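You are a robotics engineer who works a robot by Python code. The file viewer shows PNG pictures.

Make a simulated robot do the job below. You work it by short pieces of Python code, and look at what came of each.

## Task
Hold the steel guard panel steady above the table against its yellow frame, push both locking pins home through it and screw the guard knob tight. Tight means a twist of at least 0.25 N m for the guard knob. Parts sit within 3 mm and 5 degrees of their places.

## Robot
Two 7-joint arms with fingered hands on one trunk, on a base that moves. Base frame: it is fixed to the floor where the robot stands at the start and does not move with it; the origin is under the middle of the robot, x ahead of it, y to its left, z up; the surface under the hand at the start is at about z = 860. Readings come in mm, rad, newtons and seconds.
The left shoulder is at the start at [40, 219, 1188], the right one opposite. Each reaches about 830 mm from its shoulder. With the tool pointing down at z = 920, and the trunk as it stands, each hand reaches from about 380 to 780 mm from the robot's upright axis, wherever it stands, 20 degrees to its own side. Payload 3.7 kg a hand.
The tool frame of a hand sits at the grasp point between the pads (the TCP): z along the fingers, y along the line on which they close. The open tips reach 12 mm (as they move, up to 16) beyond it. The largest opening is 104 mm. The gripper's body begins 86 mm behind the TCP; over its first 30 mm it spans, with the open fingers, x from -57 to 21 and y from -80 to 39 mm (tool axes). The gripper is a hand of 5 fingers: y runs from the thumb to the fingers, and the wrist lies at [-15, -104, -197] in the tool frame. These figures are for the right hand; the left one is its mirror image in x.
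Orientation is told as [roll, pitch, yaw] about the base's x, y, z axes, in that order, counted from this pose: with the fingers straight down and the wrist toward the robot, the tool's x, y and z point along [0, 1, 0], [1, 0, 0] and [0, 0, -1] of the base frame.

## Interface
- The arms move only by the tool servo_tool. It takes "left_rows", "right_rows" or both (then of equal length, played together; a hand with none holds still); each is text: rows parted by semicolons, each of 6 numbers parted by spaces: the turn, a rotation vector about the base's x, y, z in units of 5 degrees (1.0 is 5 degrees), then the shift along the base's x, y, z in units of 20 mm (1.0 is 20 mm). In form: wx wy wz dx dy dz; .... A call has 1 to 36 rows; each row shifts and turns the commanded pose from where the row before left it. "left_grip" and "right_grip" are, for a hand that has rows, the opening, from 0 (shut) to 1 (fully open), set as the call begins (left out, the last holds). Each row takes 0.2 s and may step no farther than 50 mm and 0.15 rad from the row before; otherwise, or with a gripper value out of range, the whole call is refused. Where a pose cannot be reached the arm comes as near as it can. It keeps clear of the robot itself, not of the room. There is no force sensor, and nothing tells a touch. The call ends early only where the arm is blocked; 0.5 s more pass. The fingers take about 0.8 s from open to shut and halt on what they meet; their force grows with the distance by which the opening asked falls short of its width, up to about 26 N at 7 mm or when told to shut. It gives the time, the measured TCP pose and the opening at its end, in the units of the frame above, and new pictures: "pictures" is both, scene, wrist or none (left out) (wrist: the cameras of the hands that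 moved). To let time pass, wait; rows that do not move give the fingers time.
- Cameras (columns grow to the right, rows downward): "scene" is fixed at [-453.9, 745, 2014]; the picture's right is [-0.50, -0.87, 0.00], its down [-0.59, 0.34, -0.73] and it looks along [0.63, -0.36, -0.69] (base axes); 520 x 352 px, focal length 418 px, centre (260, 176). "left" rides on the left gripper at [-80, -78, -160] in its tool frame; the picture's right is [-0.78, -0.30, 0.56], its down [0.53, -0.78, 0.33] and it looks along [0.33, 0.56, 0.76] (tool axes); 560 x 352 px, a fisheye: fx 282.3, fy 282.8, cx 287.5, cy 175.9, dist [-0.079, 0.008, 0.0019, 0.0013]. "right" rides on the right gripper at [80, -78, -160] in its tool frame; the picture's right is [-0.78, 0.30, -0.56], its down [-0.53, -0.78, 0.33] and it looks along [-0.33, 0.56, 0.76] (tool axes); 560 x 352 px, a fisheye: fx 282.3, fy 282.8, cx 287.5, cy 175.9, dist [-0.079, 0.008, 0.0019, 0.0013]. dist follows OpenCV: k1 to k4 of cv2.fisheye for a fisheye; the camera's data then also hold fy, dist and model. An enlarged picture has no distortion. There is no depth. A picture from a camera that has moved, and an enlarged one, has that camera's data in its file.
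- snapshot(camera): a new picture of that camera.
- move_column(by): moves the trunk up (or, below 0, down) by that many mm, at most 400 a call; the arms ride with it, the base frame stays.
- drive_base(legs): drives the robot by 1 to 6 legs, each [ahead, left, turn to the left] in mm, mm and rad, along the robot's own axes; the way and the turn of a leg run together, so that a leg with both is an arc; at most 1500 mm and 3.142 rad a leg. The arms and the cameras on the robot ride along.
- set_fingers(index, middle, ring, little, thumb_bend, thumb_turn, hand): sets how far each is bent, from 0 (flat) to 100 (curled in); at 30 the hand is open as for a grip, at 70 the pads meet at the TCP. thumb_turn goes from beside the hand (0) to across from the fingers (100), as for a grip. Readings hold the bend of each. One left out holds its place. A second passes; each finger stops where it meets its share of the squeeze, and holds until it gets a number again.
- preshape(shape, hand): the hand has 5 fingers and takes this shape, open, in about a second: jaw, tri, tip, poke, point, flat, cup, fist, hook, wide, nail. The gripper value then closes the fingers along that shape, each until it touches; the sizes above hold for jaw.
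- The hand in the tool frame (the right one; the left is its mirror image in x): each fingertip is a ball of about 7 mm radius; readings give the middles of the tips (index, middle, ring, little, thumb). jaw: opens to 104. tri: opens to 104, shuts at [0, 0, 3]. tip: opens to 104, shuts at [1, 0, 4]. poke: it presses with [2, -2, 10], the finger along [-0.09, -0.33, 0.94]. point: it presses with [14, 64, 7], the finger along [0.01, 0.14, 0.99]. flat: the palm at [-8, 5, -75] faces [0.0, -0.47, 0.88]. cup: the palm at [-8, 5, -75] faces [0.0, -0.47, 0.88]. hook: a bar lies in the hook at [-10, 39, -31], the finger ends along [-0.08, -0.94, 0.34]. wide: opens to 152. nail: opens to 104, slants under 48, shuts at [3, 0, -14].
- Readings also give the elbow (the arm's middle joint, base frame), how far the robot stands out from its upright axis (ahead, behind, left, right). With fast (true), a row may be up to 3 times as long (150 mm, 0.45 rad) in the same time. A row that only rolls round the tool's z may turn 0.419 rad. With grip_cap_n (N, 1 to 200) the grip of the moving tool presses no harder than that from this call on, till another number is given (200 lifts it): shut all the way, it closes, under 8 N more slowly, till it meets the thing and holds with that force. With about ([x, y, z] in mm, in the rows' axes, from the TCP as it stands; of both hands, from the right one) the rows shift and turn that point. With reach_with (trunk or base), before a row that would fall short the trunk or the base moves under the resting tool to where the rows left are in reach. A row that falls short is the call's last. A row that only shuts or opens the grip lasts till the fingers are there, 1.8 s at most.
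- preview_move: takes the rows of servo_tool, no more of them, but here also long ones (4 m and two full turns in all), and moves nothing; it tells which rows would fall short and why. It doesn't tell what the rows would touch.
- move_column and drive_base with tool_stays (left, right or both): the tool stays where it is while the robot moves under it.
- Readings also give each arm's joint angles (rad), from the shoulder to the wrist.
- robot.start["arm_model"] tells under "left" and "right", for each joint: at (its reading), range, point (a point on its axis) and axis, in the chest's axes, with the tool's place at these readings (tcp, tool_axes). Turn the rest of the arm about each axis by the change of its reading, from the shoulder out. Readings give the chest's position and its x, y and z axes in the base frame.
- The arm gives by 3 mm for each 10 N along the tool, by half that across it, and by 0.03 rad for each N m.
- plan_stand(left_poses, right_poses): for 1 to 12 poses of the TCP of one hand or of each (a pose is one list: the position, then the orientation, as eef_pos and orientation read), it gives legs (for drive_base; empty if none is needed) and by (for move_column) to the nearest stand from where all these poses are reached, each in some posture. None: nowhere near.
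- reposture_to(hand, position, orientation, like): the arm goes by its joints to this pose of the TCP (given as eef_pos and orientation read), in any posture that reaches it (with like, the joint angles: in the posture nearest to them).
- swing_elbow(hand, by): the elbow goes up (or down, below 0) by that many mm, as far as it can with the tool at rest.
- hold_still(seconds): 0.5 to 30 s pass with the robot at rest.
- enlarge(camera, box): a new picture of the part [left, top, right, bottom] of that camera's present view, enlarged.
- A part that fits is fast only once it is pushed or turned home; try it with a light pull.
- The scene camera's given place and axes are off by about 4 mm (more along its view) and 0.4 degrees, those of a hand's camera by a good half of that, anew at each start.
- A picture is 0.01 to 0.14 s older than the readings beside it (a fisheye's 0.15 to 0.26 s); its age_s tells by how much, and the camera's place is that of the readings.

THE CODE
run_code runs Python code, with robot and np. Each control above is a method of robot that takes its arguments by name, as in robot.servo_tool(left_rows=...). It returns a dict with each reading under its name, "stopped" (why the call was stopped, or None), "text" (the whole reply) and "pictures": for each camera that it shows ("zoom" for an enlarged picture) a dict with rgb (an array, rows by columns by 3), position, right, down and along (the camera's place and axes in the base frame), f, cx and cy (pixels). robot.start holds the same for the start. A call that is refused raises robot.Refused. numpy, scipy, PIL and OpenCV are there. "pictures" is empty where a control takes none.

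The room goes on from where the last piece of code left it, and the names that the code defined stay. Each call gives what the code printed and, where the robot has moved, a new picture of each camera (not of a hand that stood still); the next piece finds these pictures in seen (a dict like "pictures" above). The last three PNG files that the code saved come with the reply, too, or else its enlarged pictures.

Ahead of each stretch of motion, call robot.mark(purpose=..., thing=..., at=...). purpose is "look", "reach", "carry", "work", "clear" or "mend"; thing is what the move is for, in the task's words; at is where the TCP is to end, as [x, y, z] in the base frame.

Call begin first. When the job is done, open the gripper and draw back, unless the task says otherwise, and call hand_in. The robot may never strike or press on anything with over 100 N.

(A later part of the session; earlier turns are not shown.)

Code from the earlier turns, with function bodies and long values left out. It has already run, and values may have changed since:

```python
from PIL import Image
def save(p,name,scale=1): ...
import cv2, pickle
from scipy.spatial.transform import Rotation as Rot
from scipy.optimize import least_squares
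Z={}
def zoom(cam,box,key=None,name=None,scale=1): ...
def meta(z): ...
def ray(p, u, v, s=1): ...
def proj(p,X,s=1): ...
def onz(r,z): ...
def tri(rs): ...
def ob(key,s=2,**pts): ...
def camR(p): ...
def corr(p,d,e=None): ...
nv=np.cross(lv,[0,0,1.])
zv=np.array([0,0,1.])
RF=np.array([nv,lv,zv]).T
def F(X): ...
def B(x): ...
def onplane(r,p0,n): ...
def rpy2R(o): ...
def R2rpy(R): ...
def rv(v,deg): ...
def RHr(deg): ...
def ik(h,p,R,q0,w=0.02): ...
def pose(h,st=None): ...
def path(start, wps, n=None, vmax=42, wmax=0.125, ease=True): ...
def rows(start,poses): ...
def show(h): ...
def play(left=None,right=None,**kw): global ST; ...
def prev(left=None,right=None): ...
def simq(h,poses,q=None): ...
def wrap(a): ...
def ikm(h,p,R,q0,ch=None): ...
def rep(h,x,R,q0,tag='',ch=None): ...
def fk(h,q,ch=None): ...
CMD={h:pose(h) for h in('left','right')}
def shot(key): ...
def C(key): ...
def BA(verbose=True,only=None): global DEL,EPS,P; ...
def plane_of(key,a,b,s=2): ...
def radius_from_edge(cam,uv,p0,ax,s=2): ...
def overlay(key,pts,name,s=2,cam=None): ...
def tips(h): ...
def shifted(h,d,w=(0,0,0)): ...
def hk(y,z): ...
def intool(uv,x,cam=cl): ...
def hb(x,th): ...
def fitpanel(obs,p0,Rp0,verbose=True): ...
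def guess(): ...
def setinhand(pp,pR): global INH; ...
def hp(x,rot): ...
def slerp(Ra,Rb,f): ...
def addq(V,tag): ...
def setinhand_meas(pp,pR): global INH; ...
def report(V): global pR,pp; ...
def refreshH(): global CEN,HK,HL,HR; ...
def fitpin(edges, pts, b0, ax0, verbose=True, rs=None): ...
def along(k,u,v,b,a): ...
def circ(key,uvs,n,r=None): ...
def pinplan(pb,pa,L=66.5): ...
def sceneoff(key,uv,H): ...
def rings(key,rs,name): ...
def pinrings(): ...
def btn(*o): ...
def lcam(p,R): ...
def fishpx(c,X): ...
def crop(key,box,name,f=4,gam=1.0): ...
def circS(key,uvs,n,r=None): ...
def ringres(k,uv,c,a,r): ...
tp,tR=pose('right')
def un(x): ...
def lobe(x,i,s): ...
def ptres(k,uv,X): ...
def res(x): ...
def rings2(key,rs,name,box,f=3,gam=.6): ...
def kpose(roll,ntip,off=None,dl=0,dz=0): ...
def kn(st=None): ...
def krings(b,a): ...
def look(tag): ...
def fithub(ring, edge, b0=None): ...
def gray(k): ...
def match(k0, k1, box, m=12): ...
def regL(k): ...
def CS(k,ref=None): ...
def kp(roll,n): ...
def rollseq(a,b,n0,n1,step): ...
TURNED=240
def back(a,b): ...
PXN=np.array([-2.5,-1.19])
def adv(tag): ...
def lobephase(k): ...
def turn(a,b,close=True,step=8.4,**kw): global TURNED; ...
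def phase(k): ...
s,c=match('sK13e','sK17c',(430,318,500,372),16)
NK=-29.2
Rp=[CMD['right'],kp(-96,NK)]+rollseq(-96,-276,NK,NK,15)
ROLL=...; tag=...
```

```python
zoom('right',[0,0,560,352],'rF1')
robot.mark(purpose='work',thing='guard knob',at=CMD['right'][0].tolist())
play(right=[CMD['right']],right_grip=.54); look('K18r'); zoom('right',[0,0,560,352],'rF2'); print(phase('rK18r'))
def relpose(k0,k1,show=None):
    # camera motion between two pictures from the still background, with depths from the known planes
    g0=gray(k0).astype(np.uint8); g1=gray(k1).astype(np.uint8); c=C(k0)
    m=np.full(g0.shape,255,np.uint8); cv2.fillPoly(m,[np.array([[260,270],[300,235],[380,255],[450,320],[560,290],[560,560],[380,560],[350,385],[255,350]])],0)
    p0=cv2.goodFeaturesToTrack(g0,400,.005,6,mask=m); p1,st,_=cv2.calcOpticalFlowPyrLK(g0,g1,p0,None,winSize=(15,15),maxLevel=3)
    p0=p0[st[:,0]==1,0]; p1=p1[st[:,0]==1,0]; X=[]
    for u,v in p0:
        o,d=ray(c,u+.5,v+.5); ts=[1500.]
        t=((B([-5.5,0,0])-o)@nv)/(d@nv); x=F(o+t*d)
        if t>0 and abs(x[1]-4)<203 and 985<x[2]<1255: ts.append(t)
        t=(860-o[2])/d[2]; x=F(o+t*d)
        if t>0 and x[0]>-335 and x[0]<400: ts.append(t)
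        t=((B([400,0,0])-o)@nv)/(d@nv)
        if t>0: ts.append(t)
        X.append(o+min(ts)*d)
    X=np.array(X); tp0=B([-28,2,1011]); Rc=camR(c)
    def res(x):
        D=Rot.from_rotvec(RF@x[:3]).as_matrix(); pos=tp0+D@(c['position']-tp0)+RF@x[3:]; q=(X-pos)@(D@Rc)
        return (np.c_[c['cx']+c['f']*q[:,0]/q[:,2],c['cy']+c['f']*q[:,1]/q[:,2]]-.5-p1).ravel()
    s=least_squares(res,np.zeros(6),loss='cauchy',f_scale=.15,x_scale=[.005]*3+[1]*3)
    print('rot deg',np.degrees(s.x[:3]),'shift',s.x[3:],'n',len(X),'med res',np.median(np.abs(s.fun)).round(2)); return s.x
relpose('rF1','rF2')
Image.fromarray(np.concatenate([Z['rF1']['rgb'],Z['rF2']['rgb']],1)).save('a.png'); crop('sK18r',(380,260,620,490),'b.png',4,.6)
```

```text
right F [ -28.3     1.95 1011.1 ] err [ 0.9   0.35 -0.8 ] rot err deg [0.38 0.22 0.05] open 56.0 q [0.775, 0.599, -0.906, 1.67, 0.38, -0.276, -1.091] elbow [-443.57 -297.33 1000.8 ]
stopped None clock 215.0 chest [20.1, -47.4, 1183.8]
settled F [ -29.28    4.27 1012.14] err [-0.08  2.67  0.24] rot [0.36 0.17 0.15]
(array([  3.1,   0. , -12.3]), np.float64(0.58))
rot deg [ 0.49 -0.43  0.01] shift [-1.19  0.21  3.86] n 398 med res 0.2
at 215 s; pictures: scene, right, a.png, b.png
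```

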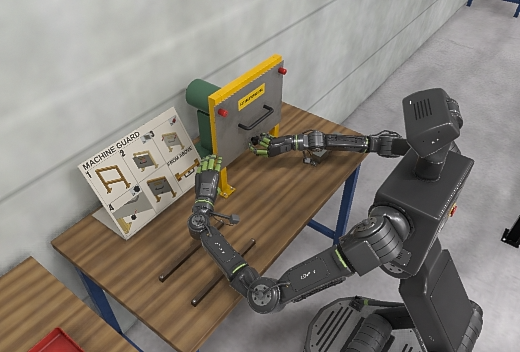

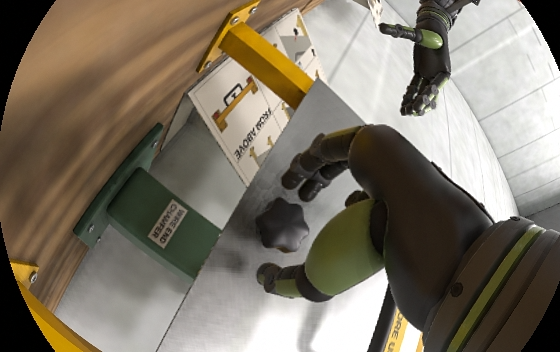

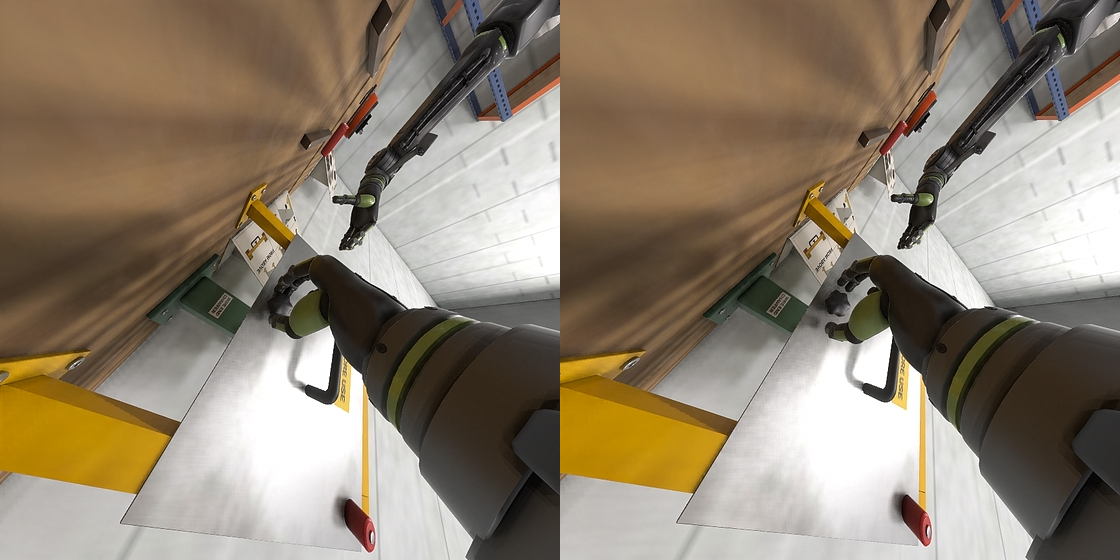

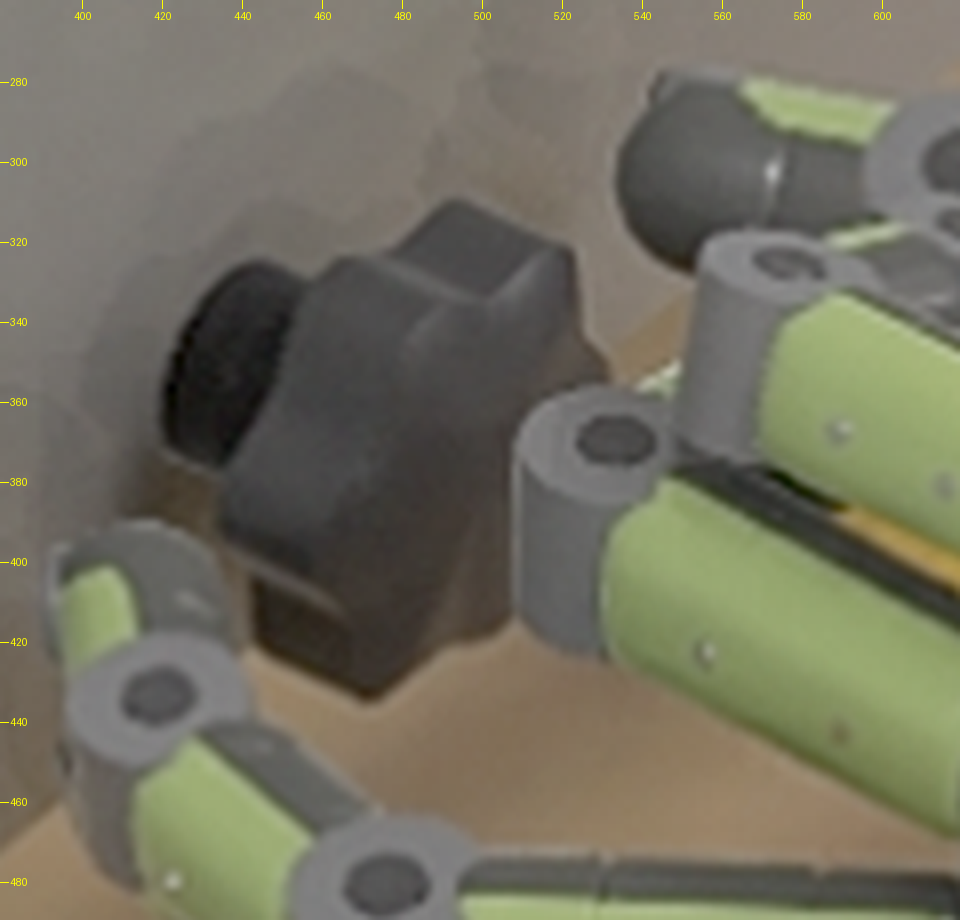

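```python
Rp=rollseq(-96,-228,NK,NK,15)
robot.mark(purpose='work',thing='guard knob',at=Rp[-1][0].tolist())
play(right=Rp); look('K19'); ph0=phase('rK19'); print(ph0)
ROLL=-228; ang0=ROLL+ph0[0][2]
for j,tag in enumerate(('K19a','K19b')):
    turn(ROLL,ROLL+30,close=(j==0),step=6,grip_cap_n=20); ROLL+=30
    p,R=look(tag); ph=phase('r'+tag); re=(np.degrees(Rot.from_matrix(R@CMD['right'][1].T).as_rotvec())@RF)[0]; print(ph,re,'knob turned',ROLL+ph[0][2]-ang0)
    if ph[0][2]-ph0[0][2]<-12: break
save(Z['r'+tag],'b.png',1); save(Z['rK19'],'a.png',1); crop('l'+tag,(330,400,660,700),'c.png',3,.5)
```

```text
right F [ -28.38    1.01 1012.7 ] err [ 0.82 -0.59  0.8 ] rot err deg [ 0.51 -0.13  0.15] open 56.0 q [1.525, 0.195, -1.873, 1.473, 0.445, -1.632, -2.131] elbow [-326.49 -173.99 1163.9 ]
stopped None clock 217.6 chest [18.6, -47.0, 1183.4]
settled F [ -29.52    1.92 1011.92] err [-0.32  0.32  0.02] rot [ 0.36 -0.05  0.17]
(array([-0. ,  0.8, -0.8]), np.float64(0.56))
right F [ -28.11   -0.64 1012.3 ] err [ 1.09 -2.24  0.4 ] rot err deg [-0.44 -0.09 -0.06] open 29.1 q [1.461, 0.353, -1.667, 1.592, 0.485, -1.424, -1.904] elbow [-338.51 -223.37 1149.4 ]
stopped None clock 220.9 chest [19.1, -48.1, 1183.2]
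  turned 1549 t 3.3 [[9.5, 20.4, 3.4], [-9.2, 24.1, 4.1]] [-3.2, -22.5, 0.6]
settled F [ -29.06    0.3  1011.46] err [ 0.14 -1.3  -0.44] rot [-0.45 -0.06 -0.21]
(array([ -1.9,   0.2, -13.6]), np.float64(0.57)) -0.44845820714962736 knob turned 17.200000000000017
at 221 s; pictures: scene, right, b.png, a.png, c.png
```

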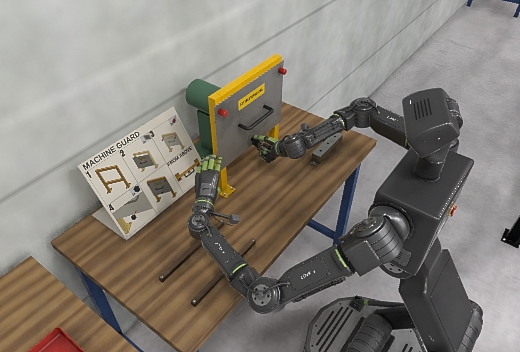

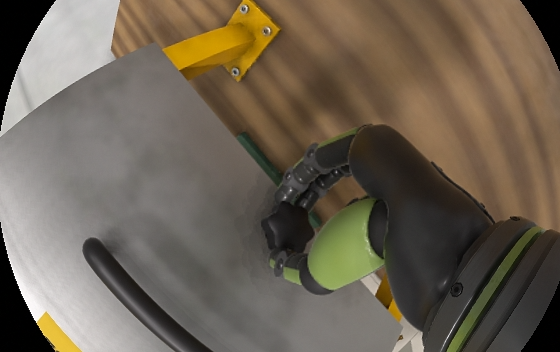

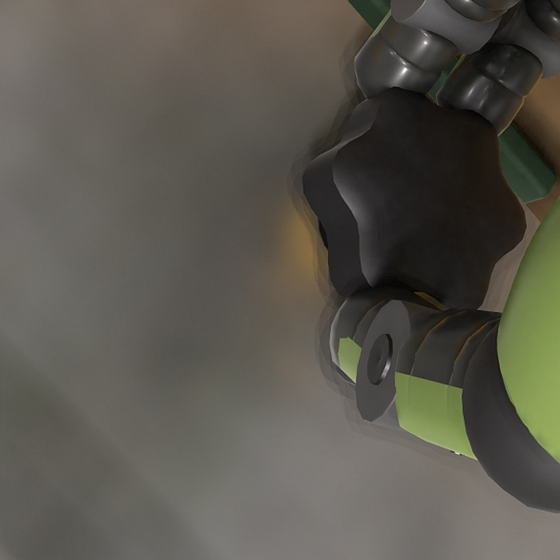

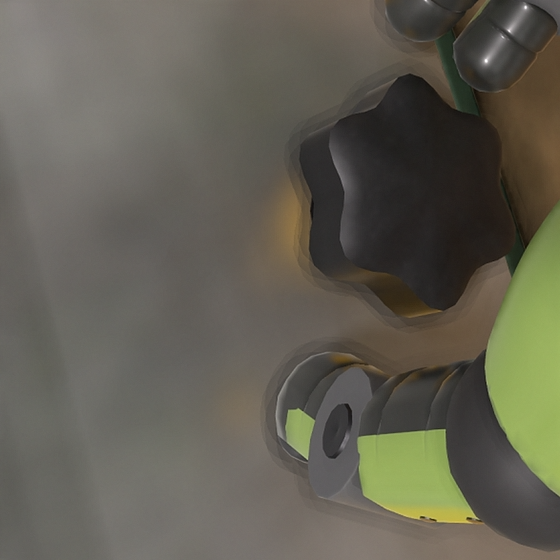

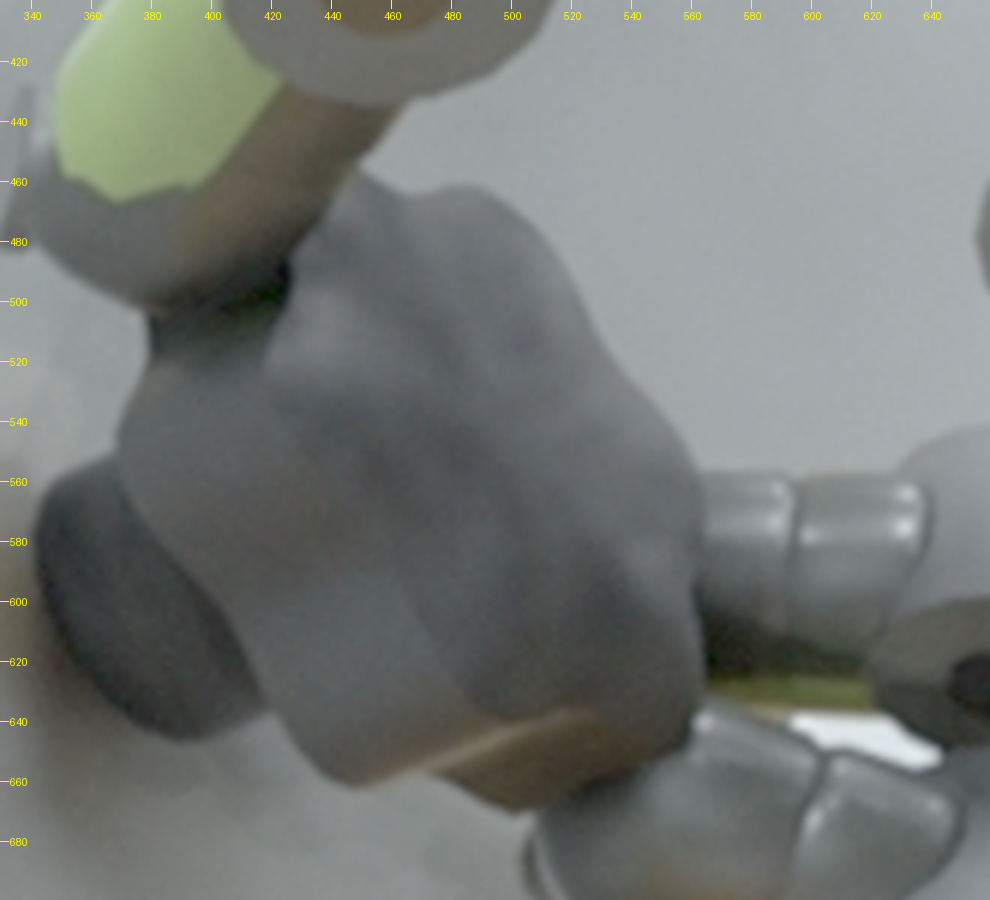

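```python
turn(ROLL,ROLL+8,close=False,step=4); ROLL+=8; tag='K19b'
p,R=look(tag); ph=phase('r'+tag); re=(np.degrees(Rot.from_matrix(R@CMD['right'][1].T).as_rotvec())@RF)[0]; print(ph,re,'knob turned',ROLL+ph[0][2]-ang0)
print('left cam knob shift',match('lK19a','lK19b',(400,600,520,675),20),regL('lK19b')-regL('lK19a'))
zoom('right',[0,0,560,352],'rF3')
save(Z['r'+tag],'b.png',1); crop('l'+tag,(330,400,660,700),'c.png',3,.5)
```

```text
right F [ -28.11   -0.64 1011.8 ] err [ 1.09 -2.24 -0.1 ] rot err deg [-0.7  -0.03 -0.07] open 29.0 q [1.435, 0.393, -1.616, 1.62, 0.494, -1.356, -1.845] elbow [-346.07 -233.83 1143.8 ]
stopped None clock 222.0 chest [19.1, -48.2, 1183.2]
  turned 1557 t 1.1 [[9.5, 20.4, 3.4], [-9.2, 24.1, 4.1]] [-1.1, -22.6, 2.5]
settled F [ -28.29    0.52 1011.51] err [ 0.91 -1.08 -0.39] rot [-0.66 -0.02 -0.09]
(array([ -1.2,   0.1, -11.7]), np.float64(0.59)) -0.6554875429140768 knob turned 27.100000000000023
left cam knob shift (array([-6.16,  1.02]), np.float32(0.86079395)) [-0.22 -0.54]
at 223 s; pictures: scene, right, b.png, c.png
```

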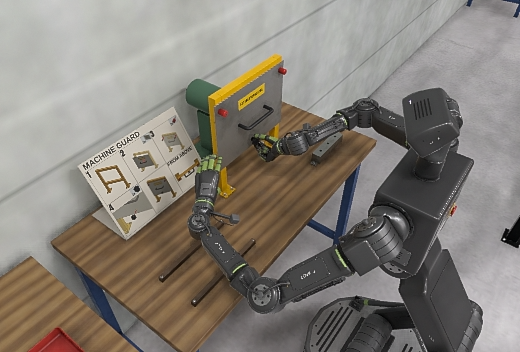

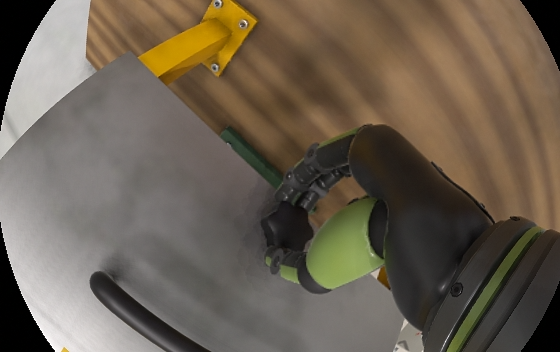

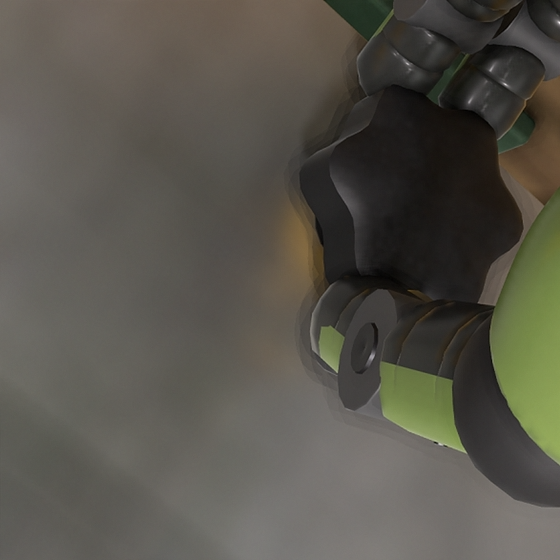

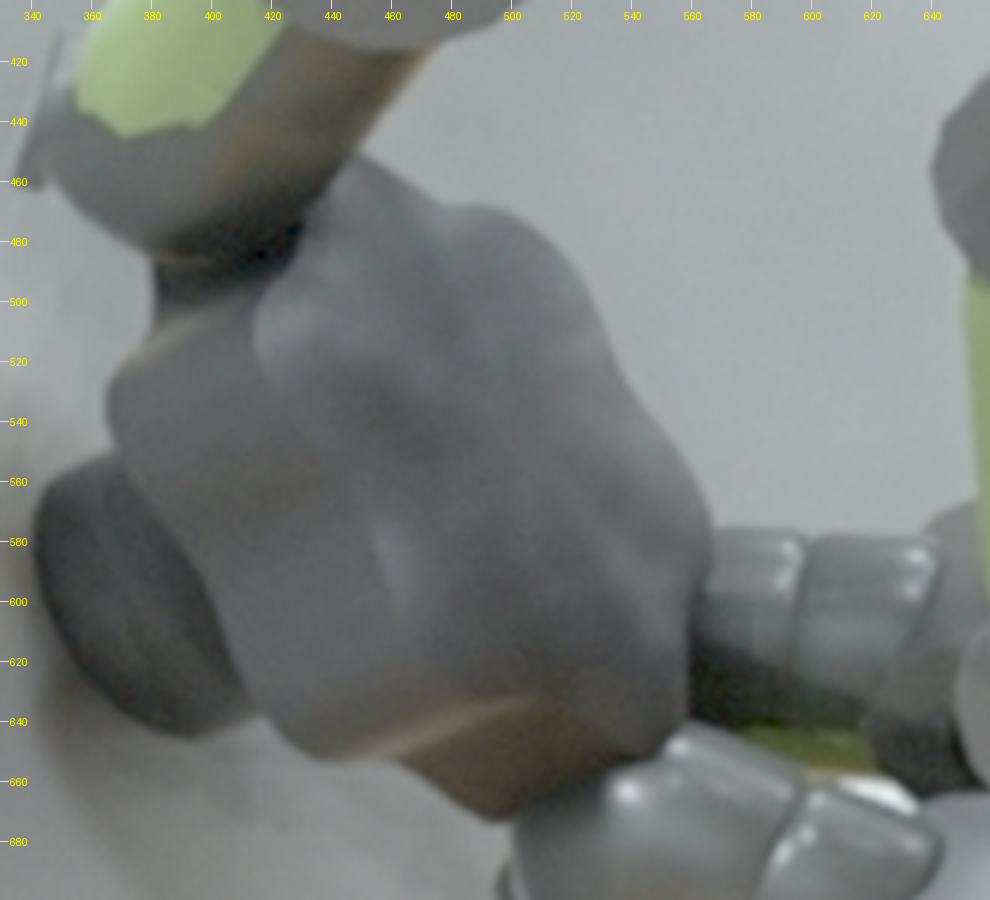

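```python
robot.mark(purpose='clear',thing='guard knob',at=CMD['right'][0].tolist())
play(right=[CMD['right']],right_grip=.62); look('K20'); zoom('right',[0,0,560,352],'rF4'); print(phase('rK20'))
x=relpose('rF3','rF4'); print('torque N m',x[0]/.03)
print('knob shift on release',match('lK19b','lK20',(400,600,500,680),20),regL('lK20')-regL('lK19b'))
zoom('scene',[205,50,300,145],'sE1','a.png',2)
zoom('left',[215,35,295,115],'lE1','b.png',1)
zoom('left',[345,30,425,110],'lE2','c.png',1)
```

```text
right F [ -28.75    1.16 1012.  ] err [ 0.45 -0.44  0.1 ] rot err deg [ 0.44 -0.15 -0.06] open 63.7 q [1.431, 0.394, -1.609, 1.623, 0.492, -1.346, -1.834] elbow [-345.27 -237.01 1141.9 ]
stopped None clock 225.2 chest [19.0, -45.5, 1183.7]
settled F [ -29.89    2.49 1010.31] err [-0.69  0.89 -1.59] rot [ 0.48 -0.06 -0.01]
(array([  1.4,   1.1, -12.9]), np.float64(0.6))
rot deg [ 1.08 -0.08  0.1 ] shift [-0.01  2.94  0.25] n 149 med res 0.14
torque N m 0.627428570851349
knob shift on release (array([ 2.46, -1.43]), np.float32(0.9889487)) [ 1.86 -0.66]
at 227 s; pictures: scene, right, a.png, b.png, c.png
```

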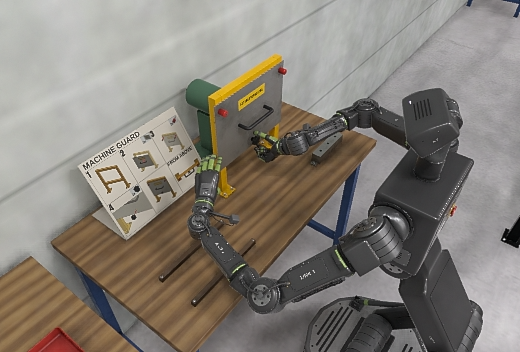

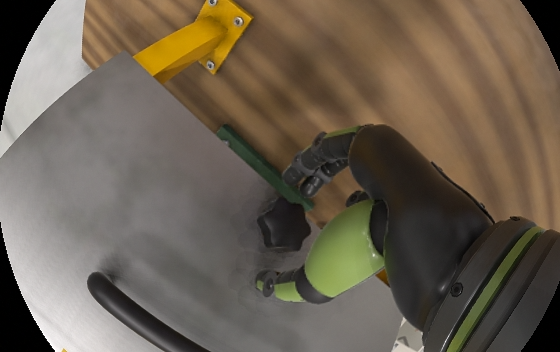

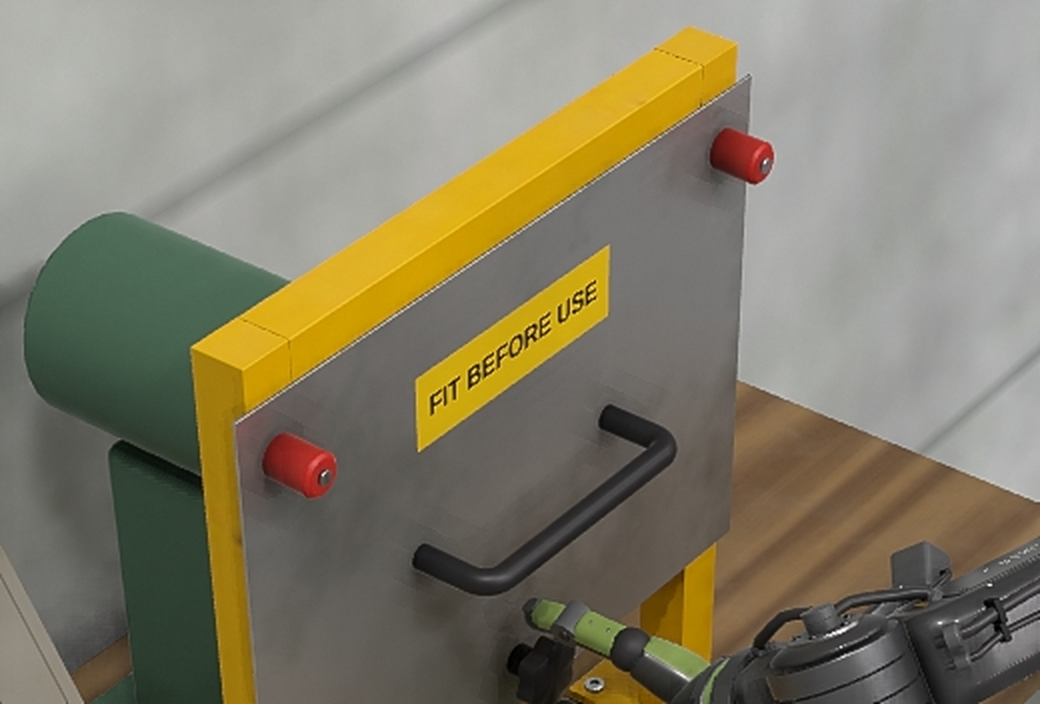

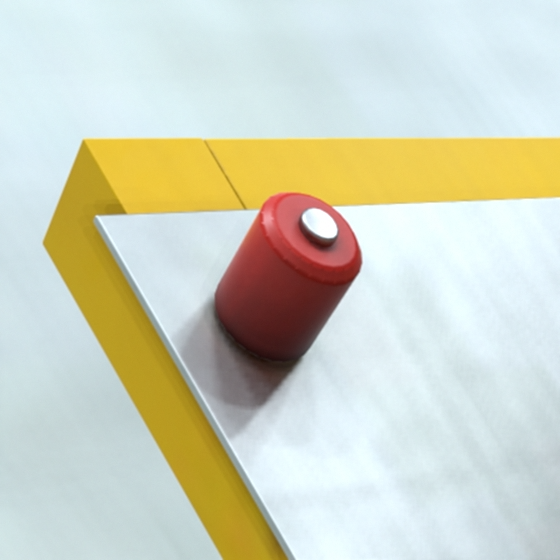

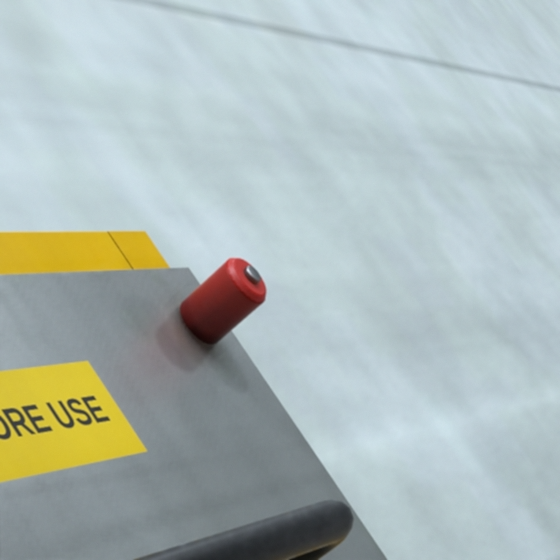

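```python
Rp=path(CMD['right'],[(B([-70,0,1012]),RHr(-188)),(B([-120,-50,1025]),rv(zv,6)@RHr(-170)),(B([-160,-130,1050]),rv(zv,15)@RHr(-150))],n=10)
Lp=path(CMD['left'],[shifted('left',[-80,15,15])],n=10)
prev(left=Lp,right=Rp); simq('right',Rp); simq('left',Lp)
robot.mark(purpose='clear',thing='guard knob',at=Rp[-1][0].tolist())
play(left=Lp,right=Rp,right_grip=1,left_grip=1)
zoom('scene',[195,45,335,205],'sE3','a.png',2)
zoom('left',[340,110,450,220],'lE3','b.png',2)
zoom('scene',[60,40,400,340],None,'c.png',2)
```

```text
every row is in reach
left fingertips at the last pose, as now bent (base frame): [[449.0, 321.0, 1119.0], [460.0, 333.0, 1119.0], [468.0, 349.0, 1122.0], [462.0, 372.0, 1126.0], [406.0, 355.0, 1016.0]]
right fingertips at the last pose, as now bent (base frame): [[578.0, -31.0, 1011.0], [569.0, -18.0, 1020.0], [528.0, -63.0, 1068.0], [517.0, -60.0, 1074.0], [598.0, -57.0, 1084.0]]
right [-160. -130. 1050.] q [ 1.37  1.31 -1.48  2.19  1.04 -0.55 -2.01] err 0.0 elbow [-542.75 -430.71 1165.99] wrist [-340.39 -218.92 1147.86]
left [-150.  285. 1070.] q [ 0.53  0.97 -0.48  1.65 -0.41  0.68  1.61] err 0.0 elbow [-530.51  565.58 1031.37] wrist [-250.46  484.8  1065.73]
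left F [-149.23  284.27 1068.5 ] err [ 0.77 -0.73 -1.5 ] rot err deg [0.23 0.92 0.02] open 97.7 q [0.532, 0.986, -0.499, 1.66, -0.401, 0.672, 1.621] elbow [-533.85  564.7  1036.  ]
right F [-159.28 -128.13 1050.1 ] err [0.72 1.87 0.1 ] rot err deg [ 0.33  0.14 -0.01] open 103.8 q [1.344, 1.306, -1.452, 2.194, 1.035, -0.555, -2.002] elbow [-543.72 -429.91 1161.2 ]
stopped None clock 232.4 chest [18.0, -46.8, 1184.6]
at 234 s; pictures: scene, right, left, a.png, b.png, c.png
```

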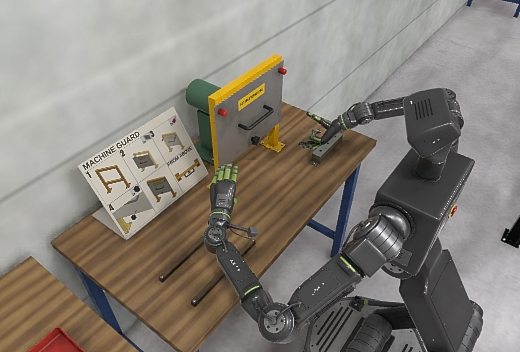

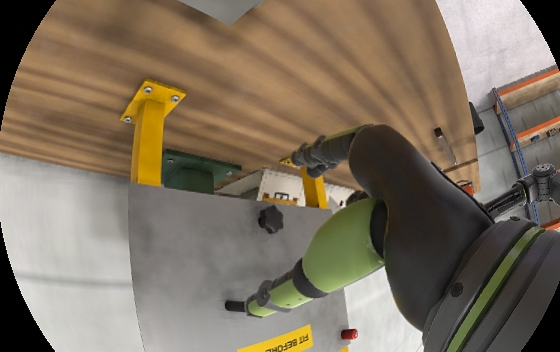

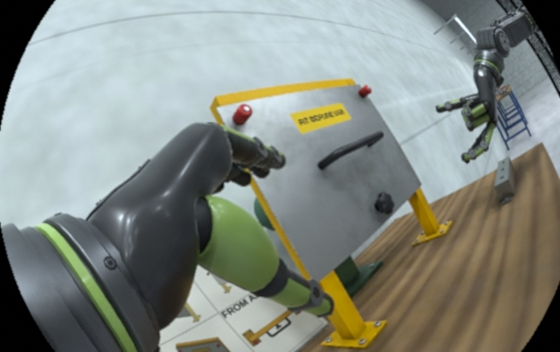

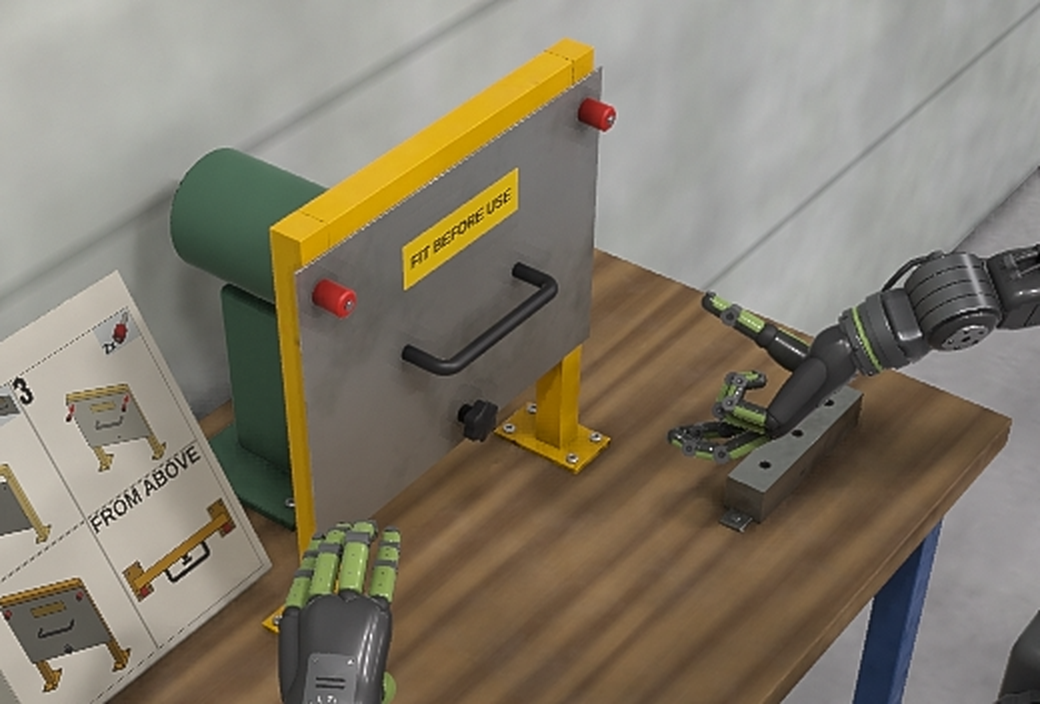

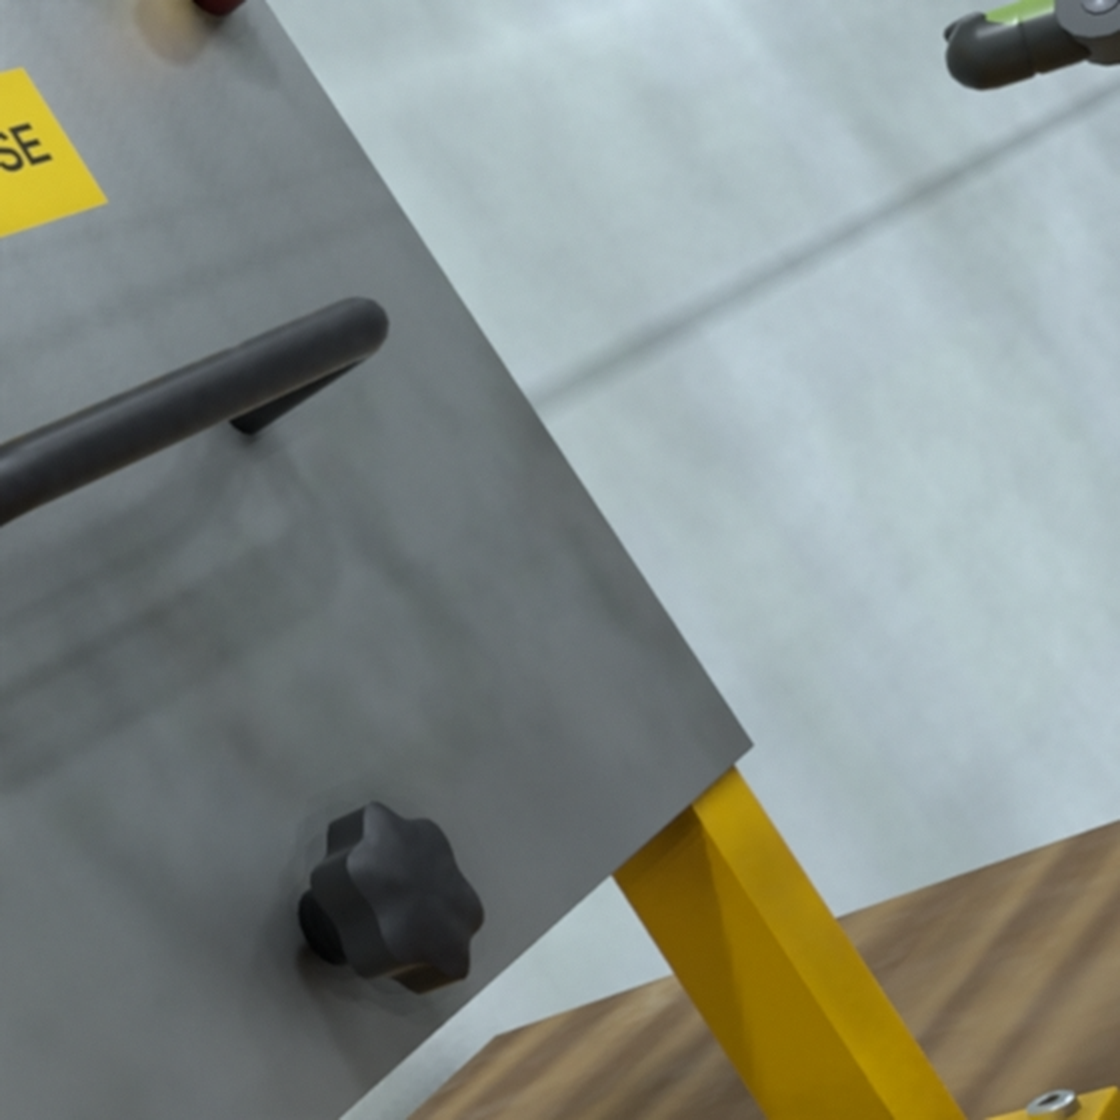

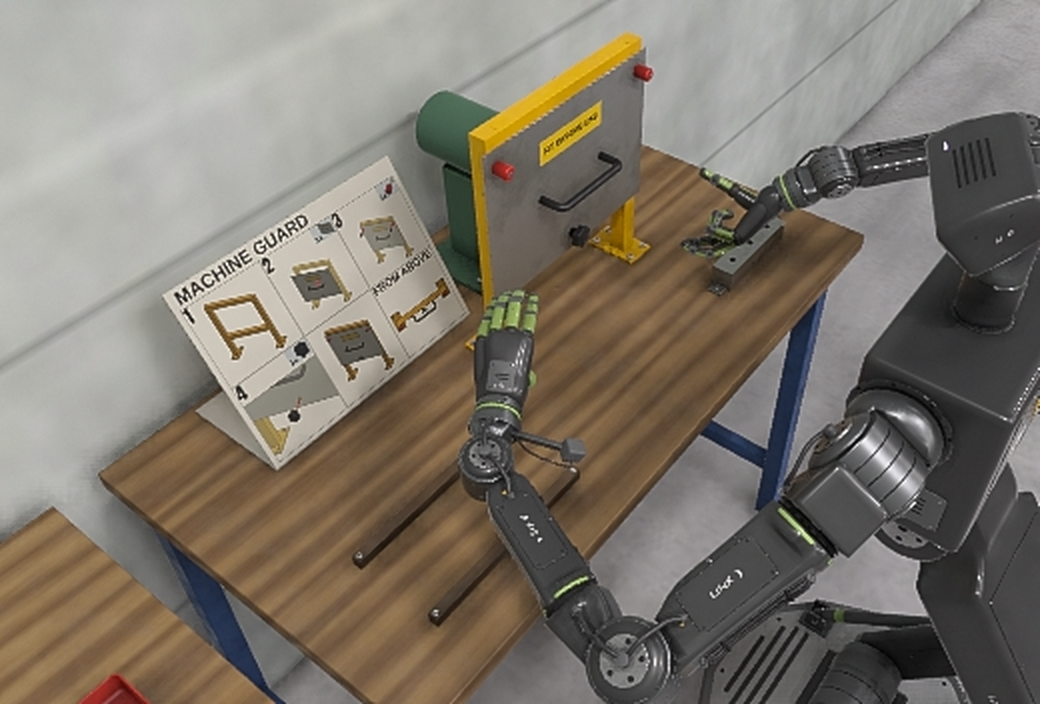

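Request:
hand_in()

```text
Handed in.
```

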